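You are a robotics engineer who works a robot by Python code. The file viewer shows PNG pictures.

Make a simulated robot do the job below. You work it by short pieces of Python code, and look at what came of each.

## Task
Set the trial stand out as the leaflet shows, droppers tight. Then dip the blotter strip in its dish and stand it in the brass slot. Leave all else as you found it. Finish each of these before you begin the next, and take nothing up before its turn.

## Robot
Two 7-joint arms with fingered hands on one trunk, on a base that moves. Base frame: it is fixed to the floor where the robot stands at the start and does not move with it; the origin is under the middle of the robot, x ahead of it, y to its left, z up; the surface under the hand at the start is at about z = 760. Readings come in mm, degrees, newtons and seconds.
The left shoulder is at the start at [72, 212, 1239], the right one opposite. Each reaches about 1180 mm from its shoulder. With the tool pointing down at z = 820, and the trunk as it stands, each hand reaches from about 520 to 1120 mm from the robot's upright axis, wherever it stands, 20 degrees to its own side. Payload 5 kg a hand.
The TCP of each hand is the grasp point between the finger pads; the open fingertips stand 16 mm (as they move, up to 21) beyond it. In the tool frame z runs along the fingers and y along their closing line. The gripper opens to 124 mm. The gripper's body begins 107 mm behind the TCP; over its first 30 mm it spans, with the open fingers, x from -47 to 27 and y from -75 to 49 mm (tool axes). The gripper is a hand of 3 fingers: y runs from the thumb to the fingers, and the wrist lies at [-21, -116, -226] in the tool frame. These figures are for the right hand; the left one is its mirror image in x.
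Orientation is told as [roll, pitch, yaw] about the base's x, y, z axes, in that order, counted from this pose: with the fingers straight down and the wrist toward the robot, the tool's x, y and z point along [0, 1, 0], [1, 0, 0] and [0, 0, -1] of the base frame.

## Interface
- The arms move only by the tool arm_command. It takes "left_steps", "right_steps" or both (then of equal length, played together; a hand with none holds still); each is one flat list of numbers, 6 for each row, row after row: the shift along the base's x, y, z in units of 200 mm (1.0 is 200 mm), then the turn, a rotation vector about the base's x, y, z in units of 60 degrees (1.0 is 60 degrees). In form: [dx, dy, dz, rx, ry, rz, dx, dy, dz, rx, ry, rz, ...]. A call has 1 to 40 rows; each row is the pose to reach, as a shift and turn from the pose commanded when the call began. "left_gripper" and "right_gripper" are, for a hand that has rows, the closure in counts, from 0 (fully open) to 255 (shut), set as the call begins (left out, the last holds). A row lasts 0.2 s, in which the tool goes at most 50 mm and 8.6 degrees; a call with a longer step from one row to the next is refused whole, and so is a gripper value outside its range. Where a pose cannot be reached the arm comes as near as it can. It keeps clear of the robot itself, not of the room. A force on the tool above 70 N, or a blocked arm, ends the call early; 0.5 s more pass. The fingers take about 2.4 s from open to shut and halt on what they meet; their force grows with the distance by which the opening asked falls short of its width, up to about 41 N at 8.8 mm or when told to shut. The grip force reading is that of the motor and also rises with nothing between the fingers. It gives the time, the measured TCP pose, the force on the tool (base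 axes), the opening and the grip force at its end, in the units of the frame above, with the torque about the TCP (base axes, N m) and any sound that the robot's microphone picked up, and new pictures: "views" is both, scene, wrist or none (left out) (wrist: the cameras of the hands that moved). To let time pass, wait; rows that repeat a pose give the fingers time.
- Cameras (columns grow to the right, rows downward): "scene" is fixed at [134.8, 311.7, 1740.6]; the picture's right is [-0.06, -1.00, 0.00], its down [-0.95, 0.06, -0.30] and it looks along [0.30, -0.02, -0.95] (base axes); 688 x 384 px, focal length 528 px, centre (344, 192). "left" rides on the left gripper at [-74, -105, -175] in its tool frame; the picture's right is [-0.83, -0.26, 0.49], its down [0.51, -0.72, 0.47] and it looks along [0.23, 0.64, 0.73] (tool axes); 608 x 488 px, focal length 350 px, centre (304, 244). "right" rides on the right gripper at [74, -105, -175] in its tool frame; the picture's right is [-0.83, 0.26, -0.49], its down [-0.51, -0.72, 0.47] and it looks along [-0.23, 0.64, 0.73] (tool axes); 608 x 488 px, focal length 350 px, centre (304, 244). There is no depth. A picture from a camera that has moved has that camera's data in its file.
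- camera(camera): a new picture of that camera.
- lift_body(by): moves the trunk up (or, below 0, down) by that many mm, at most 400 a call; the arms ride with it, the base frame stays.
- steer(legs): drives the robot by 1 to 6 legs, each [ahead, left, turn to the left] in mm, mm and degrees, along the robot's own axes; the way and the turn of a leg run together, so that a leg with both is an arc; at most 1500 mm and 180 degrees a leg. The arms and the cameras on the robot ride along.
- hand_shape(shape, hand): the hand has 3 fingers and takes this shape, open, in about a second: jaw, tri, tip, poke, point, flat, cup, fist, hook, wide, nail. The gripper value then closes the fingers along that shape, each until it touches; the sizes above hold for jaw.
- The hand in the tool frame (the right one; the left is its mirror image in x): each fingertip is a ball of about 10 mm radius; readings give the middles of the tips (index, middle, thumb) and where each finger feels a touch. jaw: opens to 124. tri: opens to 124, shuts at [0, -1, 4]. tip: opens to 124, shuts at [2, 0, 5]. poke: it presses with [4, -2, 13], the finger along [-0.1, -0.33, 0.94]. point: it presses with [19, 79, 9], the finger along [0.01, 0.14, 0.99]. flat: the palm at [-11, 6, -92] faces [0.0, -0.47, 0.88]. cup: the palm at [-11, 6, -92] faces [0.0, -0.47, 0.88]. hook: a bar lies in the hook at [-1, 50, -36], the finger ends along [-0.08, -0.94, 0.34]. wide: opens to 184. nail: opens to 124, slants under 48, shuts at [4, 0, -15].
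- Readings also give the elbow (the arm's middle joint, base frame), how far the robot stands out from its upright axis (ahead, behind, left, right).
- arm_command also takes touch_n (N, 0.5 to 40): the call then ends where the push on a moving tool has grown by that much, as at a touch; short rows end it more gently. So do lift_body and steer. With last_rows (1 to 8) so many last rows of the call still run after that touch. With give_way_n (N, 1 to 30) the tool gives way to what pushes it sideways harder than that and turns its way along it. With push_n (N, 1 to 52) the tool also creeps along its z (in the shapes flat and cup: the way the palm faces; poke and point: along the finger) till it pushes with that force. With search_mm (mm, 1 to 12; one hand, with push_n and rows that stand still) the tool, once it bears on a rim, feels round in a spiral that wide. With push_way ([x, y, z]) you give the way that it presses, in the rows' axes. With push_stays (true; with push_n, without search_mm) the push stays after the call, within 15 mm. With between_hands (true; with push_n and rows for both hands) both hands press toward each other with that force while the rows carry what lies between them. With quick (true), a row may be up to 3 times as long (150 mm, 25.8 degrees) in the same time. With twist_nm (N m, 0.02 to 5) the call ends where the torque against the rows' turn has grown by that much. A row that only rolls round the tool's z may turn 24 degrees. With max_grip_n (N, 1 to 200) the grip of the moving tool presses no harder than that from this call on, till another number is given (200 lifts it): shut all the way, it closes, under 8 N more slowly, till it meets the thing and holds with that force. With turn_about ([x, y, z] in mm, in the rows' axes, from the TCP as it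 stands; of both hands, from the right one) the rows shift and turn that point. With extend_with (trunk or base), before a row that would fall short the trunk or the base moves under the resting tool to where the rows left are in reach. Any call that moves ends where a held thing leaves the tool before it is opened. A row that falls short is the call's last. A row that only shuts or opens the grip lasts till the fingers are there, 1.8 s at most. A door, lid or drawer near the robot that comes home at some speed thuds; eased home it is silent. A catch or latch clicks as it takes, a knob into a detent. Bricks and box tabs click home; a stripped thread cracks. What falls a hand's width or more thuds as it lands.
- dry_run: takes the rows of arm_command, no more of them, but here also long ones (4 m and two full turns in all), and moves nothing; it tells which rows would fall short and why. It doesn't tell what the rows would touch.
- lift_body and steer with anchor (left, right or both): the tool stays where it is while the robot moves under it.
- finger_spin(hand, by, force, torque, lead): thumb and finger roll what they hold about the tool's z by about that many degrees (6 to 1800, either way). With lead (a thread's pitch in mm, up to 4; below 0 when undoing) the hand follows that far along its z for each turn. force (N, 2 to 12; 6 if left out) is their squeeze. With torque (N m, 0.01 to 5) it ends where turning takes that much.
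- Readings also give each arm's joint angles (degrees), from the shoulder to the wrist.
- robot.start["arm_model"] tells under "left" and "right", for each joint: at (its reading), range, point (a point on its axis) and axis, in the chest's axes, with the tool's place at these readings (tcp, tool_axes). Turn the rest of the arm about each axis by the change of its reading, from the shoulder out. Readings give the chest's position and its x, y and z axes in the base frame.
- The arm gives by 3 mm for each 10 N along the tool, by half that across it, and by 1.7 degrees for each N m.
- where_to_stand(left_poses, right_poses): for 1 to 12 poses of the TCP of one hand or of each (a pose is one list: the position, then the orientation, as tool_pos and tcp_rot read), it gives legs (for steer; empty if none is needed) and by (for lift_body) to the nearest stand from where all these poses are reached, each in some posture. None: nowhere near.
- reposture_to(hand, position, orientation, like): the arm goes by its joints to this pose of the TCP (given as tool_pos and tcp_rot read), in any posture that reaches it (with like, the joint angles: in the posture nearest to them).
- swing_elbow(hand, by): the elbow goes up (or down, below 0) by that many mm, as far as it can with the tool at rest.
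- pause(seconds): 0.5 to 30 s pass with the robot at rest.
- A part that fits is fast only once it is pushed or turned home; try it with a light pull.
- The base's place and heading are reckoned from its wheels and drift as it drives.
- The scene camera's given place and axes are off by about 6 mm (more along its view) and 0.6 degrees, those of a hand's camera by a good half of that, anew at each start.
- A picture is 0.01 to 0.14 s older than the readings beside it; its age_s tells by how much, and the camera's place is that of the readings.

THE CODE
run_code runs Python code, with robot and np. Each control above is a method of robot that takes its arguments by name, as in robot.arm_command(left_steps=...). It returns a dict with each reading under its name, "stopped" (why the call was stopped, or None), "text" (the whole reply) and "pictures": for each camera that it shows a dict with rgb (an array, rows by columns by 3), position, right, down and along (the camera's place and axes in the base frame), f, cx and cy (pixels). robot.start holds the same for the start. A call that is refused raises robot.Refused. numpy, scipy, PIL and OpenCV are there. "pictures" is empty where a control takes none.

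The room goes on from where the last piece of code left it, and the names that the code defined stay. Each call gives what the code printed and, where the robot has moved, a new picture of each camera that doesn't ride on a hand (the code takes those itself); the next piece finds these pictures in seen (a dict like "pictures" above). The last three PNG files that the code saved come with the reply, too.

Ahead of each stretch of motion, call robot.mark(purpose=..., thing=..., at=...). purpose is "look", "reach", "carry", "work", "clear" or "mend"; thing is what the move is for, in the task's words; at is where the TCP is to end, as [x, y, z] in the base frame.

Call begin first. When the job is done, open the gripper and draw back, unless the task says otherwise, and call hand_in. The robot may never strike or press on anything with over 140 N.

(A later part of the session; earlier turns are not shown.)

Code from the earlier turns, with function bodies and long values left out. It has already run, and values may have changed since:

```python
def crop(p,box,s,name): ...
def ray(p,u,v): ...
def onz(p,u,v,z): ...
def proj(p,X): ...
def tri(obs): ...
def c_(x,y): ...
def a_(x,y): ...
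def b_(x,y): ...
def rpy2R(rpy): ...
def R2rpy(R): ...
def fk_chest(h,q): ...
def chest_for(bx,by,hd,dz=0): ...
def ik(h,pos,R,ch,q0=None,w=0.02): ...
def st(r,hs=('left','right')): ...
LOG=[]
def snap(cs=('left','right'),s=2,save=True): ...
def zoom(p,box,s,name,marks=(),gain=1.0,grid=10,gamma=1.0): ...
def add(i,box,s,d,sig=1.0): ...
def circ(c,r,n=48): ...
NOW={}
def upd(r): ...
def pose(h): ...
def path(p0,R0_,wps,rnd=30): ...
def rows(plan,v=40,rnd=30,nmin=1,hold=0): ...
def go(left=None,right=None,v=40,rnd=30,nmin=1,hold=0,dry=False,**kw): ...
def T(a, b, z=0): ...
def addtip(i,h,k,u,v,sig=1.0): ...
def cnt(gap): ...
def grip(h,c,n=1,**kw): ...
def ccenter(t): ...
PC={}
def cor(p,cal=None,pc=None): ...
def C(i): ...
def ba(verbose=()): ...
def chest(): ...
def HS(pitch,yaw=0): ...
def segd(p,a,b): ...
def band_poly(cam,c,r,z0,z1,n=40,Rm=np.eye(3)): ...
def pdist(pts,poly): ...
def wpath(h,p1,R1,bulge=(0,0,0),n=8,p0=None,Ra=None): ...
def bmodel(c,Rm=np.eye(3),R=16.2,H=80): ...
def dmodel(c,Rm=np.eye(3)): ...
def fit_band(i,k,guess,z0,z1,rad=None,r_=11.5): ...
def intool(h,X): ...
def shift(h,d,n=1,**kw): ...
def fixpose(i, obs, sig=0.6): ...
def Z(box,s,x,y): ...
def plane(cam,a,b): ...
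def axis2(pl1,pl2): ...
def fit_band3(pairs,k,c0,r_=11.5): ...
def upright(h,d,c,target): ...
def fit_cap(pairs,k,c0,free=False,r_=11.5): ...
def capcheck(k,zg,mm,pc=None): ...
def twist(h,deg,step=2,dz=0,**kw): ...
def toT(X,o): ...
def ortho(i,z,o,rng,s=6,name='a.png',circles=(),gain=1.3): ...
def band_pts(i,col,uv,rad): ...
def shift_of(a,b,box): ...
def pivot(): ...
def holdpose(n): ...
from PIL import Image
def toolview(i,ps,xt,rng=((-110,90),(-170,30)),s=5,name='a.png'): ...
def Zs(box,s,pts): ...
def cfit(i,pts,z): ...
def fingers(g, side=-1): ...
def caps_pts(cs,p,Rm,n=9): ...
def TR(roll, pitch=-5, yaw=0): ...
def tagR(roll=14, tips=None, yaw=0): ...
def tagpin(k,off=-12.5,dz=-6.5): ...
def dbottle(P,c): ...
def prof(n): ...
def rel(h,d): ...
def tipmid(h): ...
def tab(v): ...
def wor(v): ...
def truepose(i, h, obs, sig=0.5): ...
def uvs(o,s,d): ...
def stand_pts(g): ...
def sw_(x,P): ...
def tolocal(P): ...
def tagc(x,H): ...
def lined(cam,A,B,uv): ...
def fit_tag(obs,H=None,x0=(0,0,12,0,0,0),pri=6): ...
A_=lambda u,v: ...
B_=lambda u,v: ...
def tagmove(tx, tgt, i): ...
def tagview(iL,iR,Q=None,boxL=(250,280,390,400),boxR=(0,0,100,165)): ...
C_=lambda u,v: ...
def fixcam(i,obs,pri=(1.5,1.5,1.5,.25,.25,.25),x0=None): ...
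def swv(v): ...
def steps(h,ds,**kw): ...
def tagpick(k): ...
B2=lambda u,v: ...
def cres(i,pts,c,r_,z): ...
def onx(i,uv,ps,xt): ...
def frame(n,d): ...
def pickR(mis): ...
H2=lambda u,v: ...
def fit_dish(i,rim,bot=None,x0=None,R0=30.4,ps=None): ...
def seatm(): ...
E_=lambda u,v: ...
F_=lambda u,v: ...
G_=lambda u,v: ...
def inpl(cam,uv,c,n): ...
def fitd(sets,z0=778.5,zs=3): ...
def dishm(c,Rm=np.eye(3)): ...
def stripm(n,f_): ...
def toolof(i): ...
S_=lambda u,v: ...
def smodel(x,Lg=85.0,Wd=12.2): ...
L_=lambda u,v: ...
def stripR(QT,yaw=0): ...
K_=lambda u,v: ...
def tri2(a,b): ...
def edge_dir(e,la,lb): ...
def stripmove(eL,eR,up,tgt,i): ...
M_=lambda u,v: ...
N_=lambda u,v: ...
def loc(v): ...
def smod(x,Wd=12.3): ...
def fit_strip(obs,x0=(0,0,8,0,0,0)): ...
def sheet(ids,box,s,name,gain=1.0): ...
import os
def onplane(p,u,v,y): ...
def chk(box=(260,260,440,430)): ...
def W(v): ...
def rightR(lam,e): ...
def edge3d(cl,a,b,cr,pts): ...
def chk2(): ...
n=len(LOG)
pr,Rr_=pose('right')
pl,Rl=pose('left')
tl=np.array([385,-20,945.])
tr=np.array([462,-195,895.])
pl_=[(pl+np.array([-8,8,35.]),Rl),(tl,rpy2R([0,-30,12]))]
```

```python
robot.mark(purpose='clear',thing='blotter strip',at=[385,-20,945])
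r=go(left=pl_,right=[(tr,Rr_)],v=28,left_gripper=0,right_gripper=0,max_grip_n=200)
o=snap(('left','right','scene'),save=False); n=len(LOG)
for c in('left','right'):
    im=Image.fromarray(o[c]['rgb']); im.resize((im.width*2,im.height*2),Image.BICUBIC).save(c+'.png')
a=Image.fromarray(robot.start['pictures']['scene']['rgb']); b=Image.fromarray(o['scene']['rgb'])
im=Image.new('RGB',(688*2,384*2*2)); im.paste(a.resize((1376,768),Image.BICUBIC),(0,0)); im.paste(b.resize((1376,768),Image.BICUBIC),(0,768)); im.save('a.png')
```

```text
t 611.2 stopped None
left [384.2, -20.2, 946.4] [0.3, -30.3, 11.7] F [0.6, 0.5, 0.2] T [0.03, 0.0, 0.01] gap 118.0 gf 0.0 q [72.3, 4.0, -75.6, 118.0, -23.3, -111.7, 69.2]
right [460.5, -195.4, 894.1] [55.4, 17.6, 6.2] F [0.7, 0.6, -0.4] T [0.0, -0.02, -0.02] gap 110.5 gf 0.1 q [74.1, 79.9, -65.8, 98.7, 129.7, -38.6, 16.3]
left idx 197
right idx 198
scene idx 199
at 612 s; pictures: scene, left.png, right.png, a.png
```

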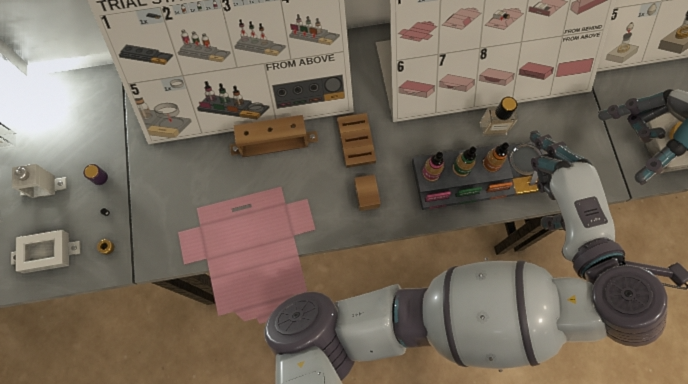

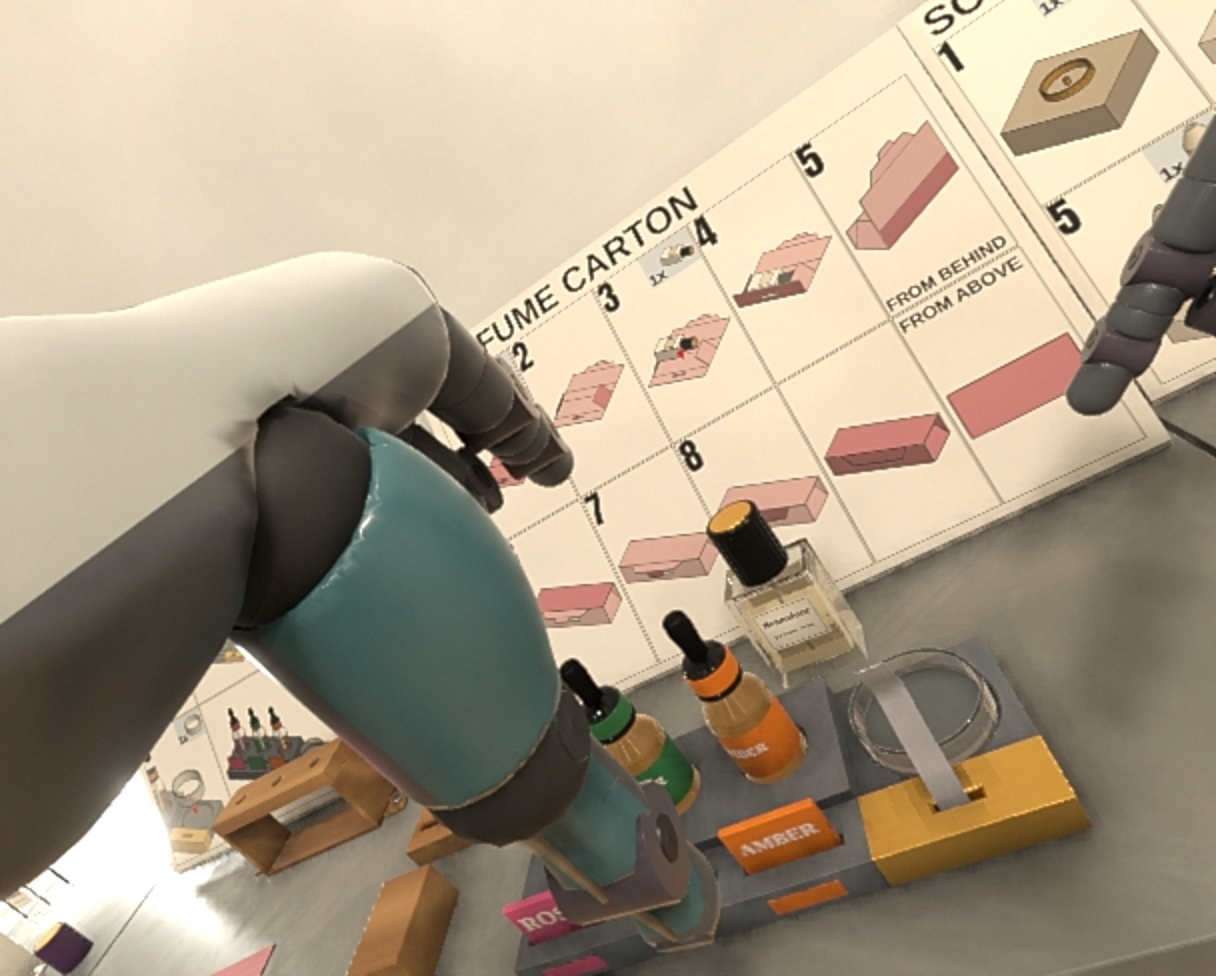

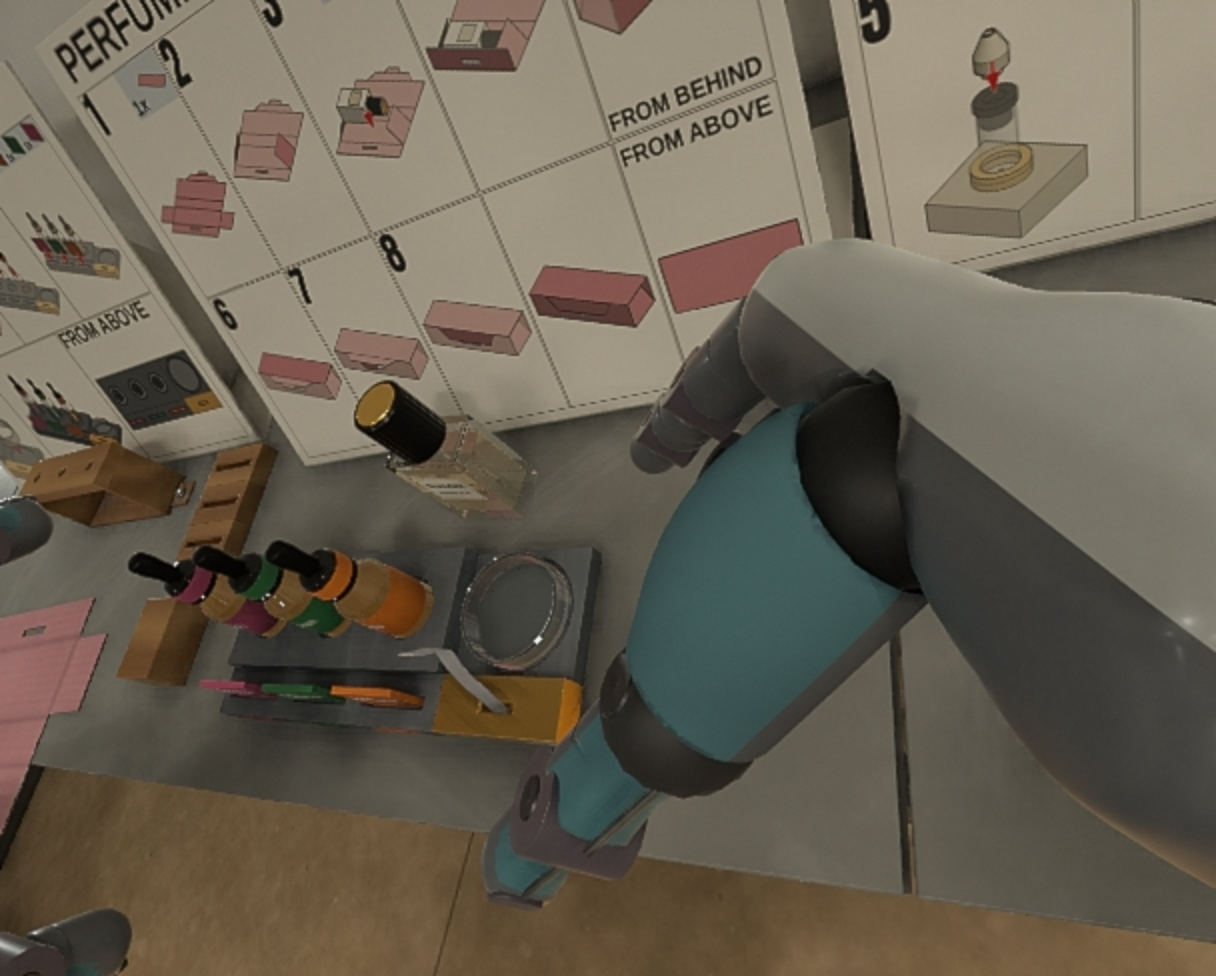

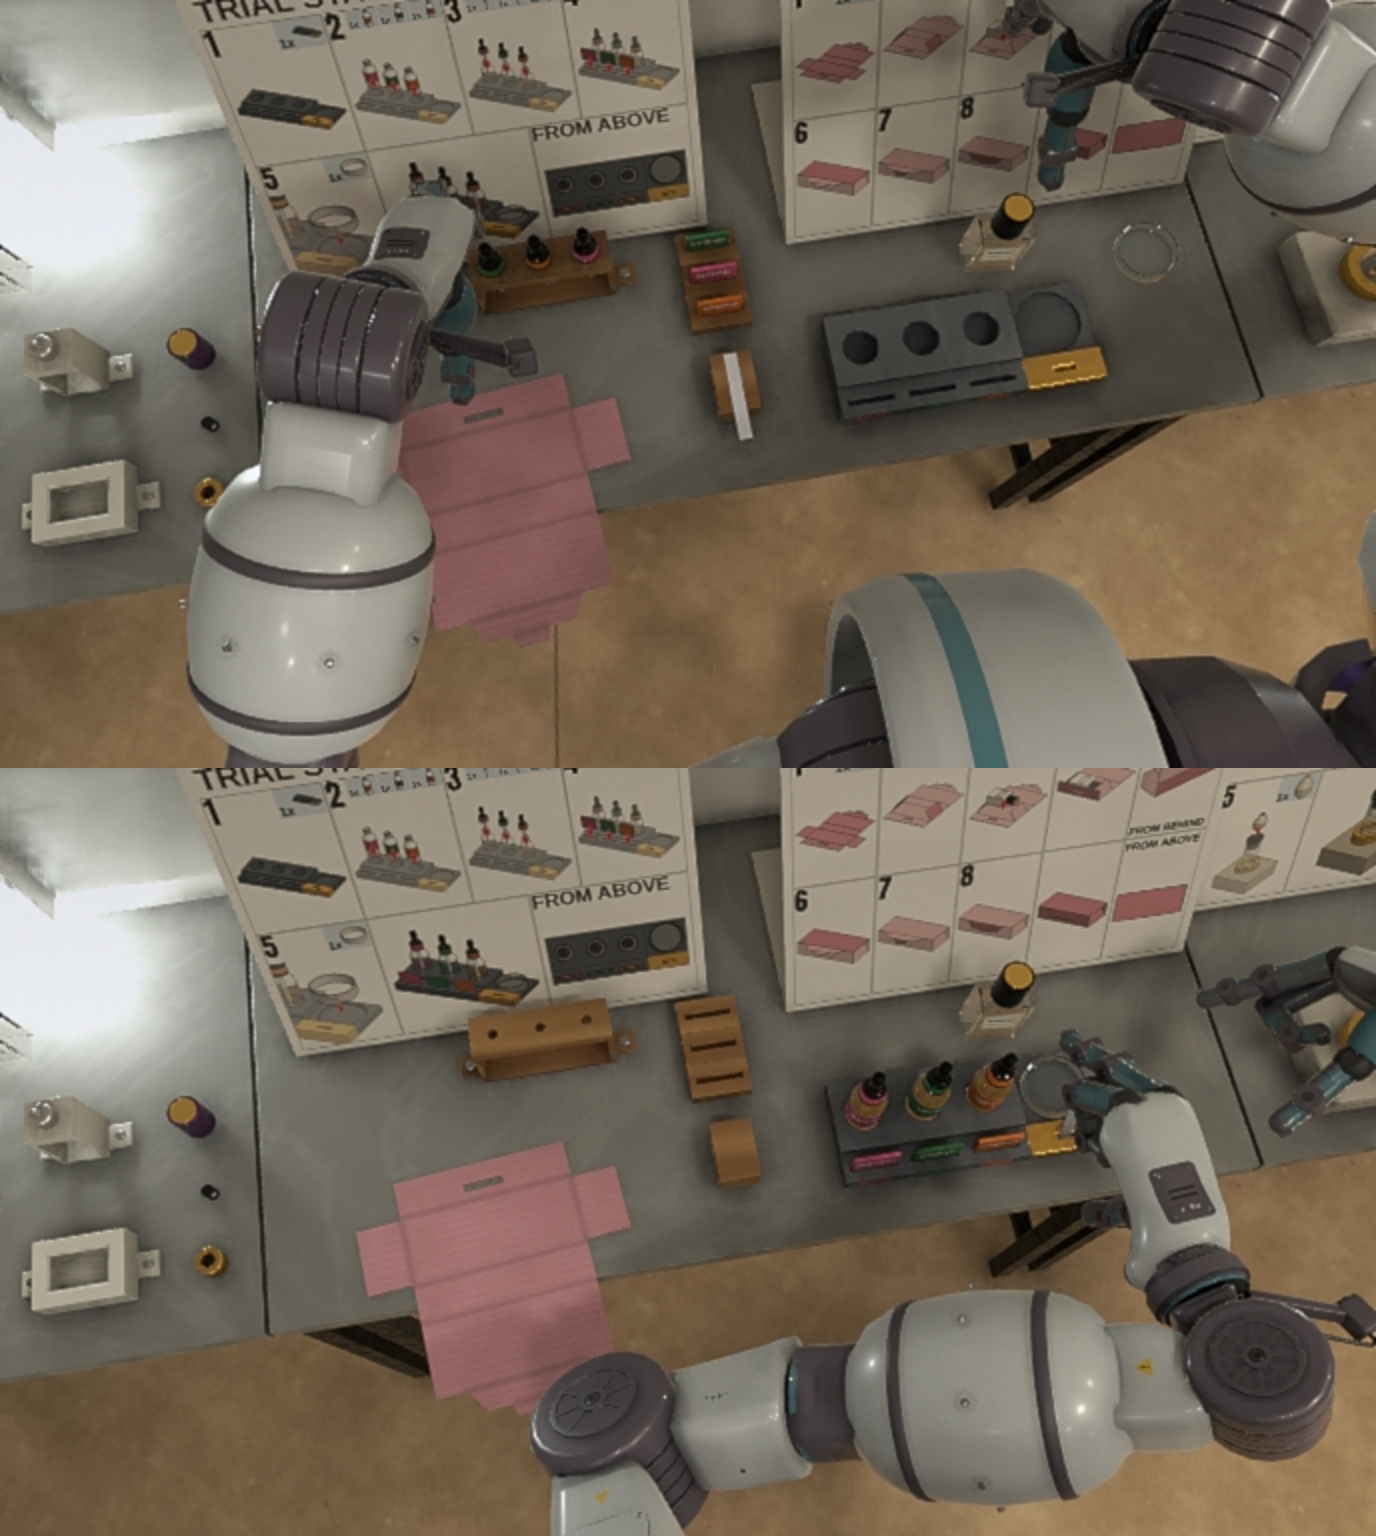

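```python
r=upd(robot.pause(seconds=3))
o=snap(save=False)
sheet([153,155,157,159],(315,330,385,405),6.5,'a.png',1.1)
sheet([197,200],(400,310,520,430),7,'b.png',1.0)
sheet([198,201],(185,265,305,385),7,'c.png',1.7)
os.remove('t.png')
print(r['left_mean force'],r['right_mean force'])
```

```text
left idx 200
right idx 201
[0.09, -0.02, 0.2] [-0.13, -0.1, 0.0]
at 618 s; pictures: scene, a.png, b.png, c.png
```

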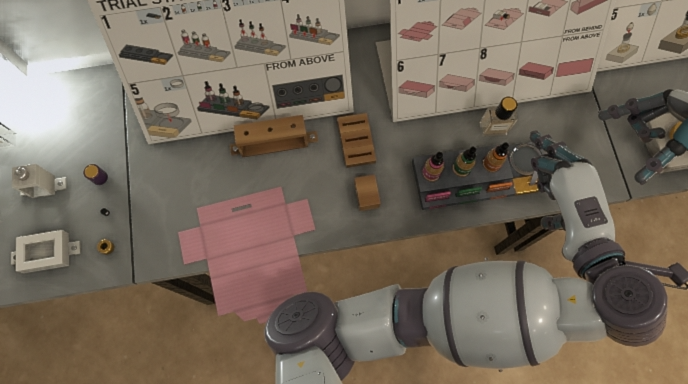

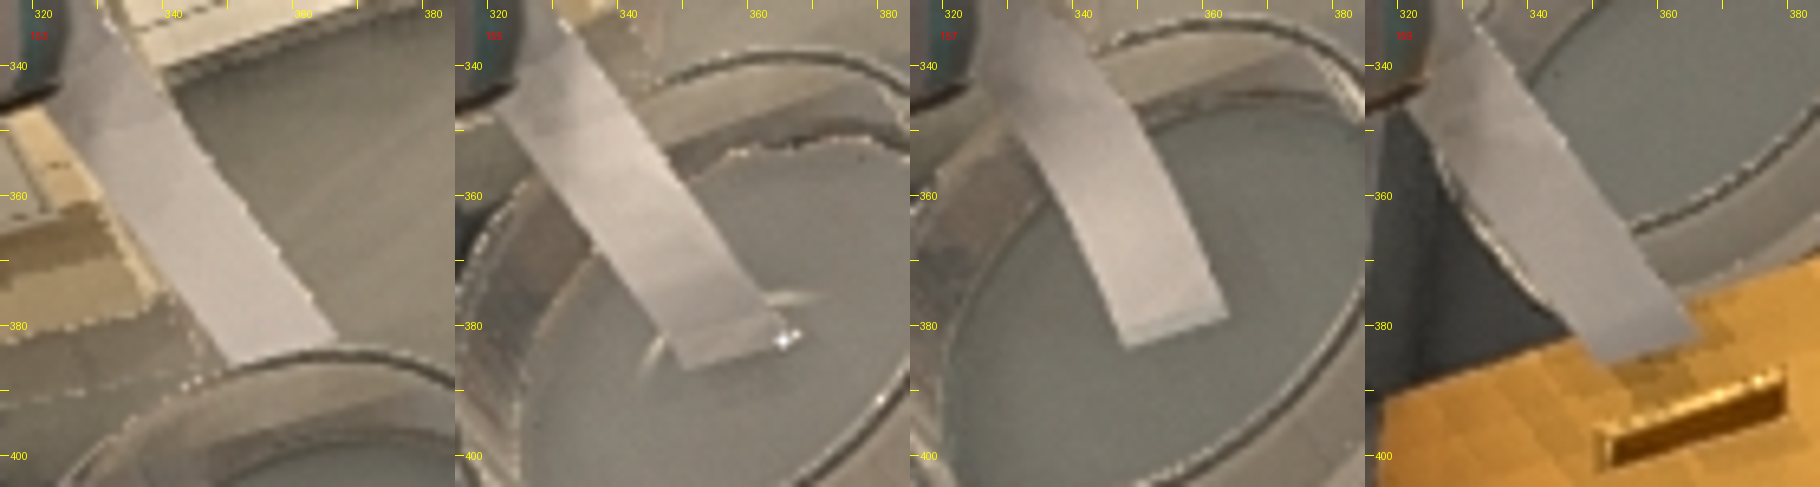

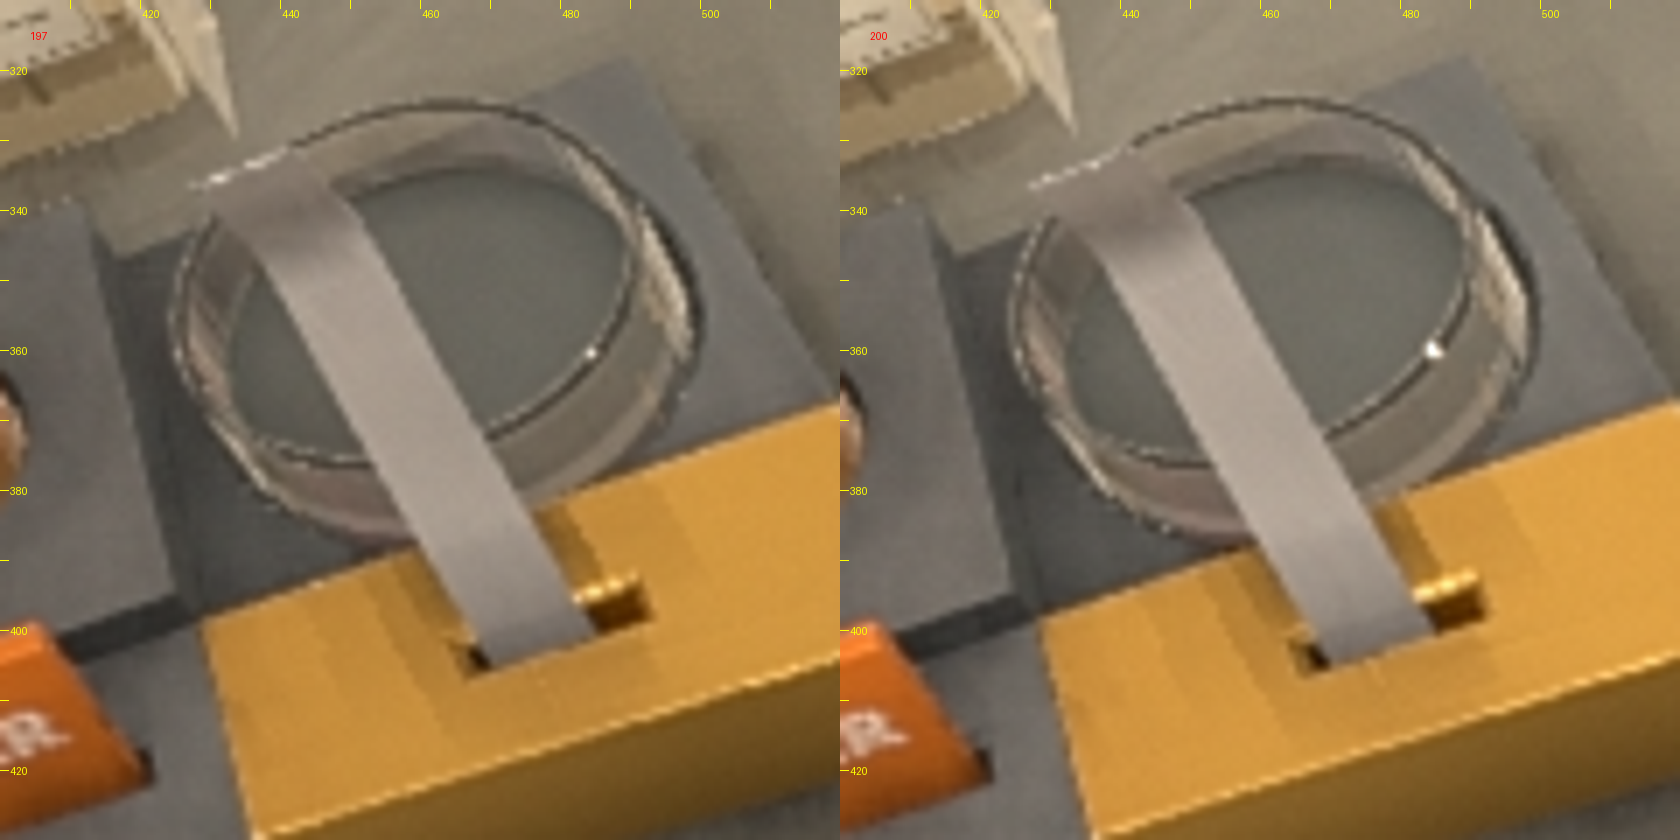

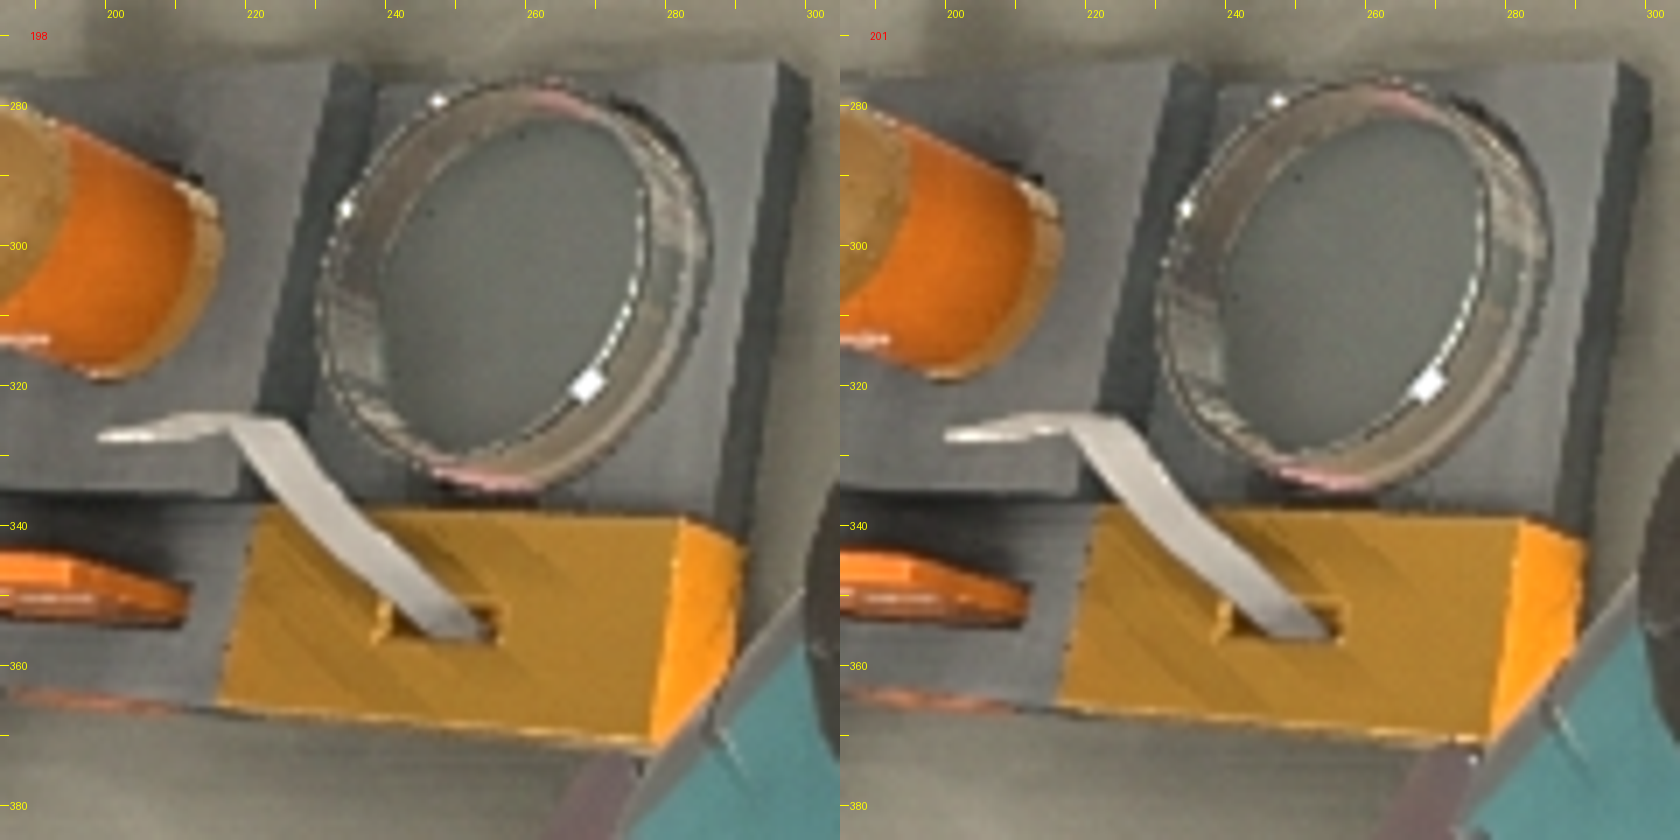

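Request:
hand_in()

```text
Handed in.
```

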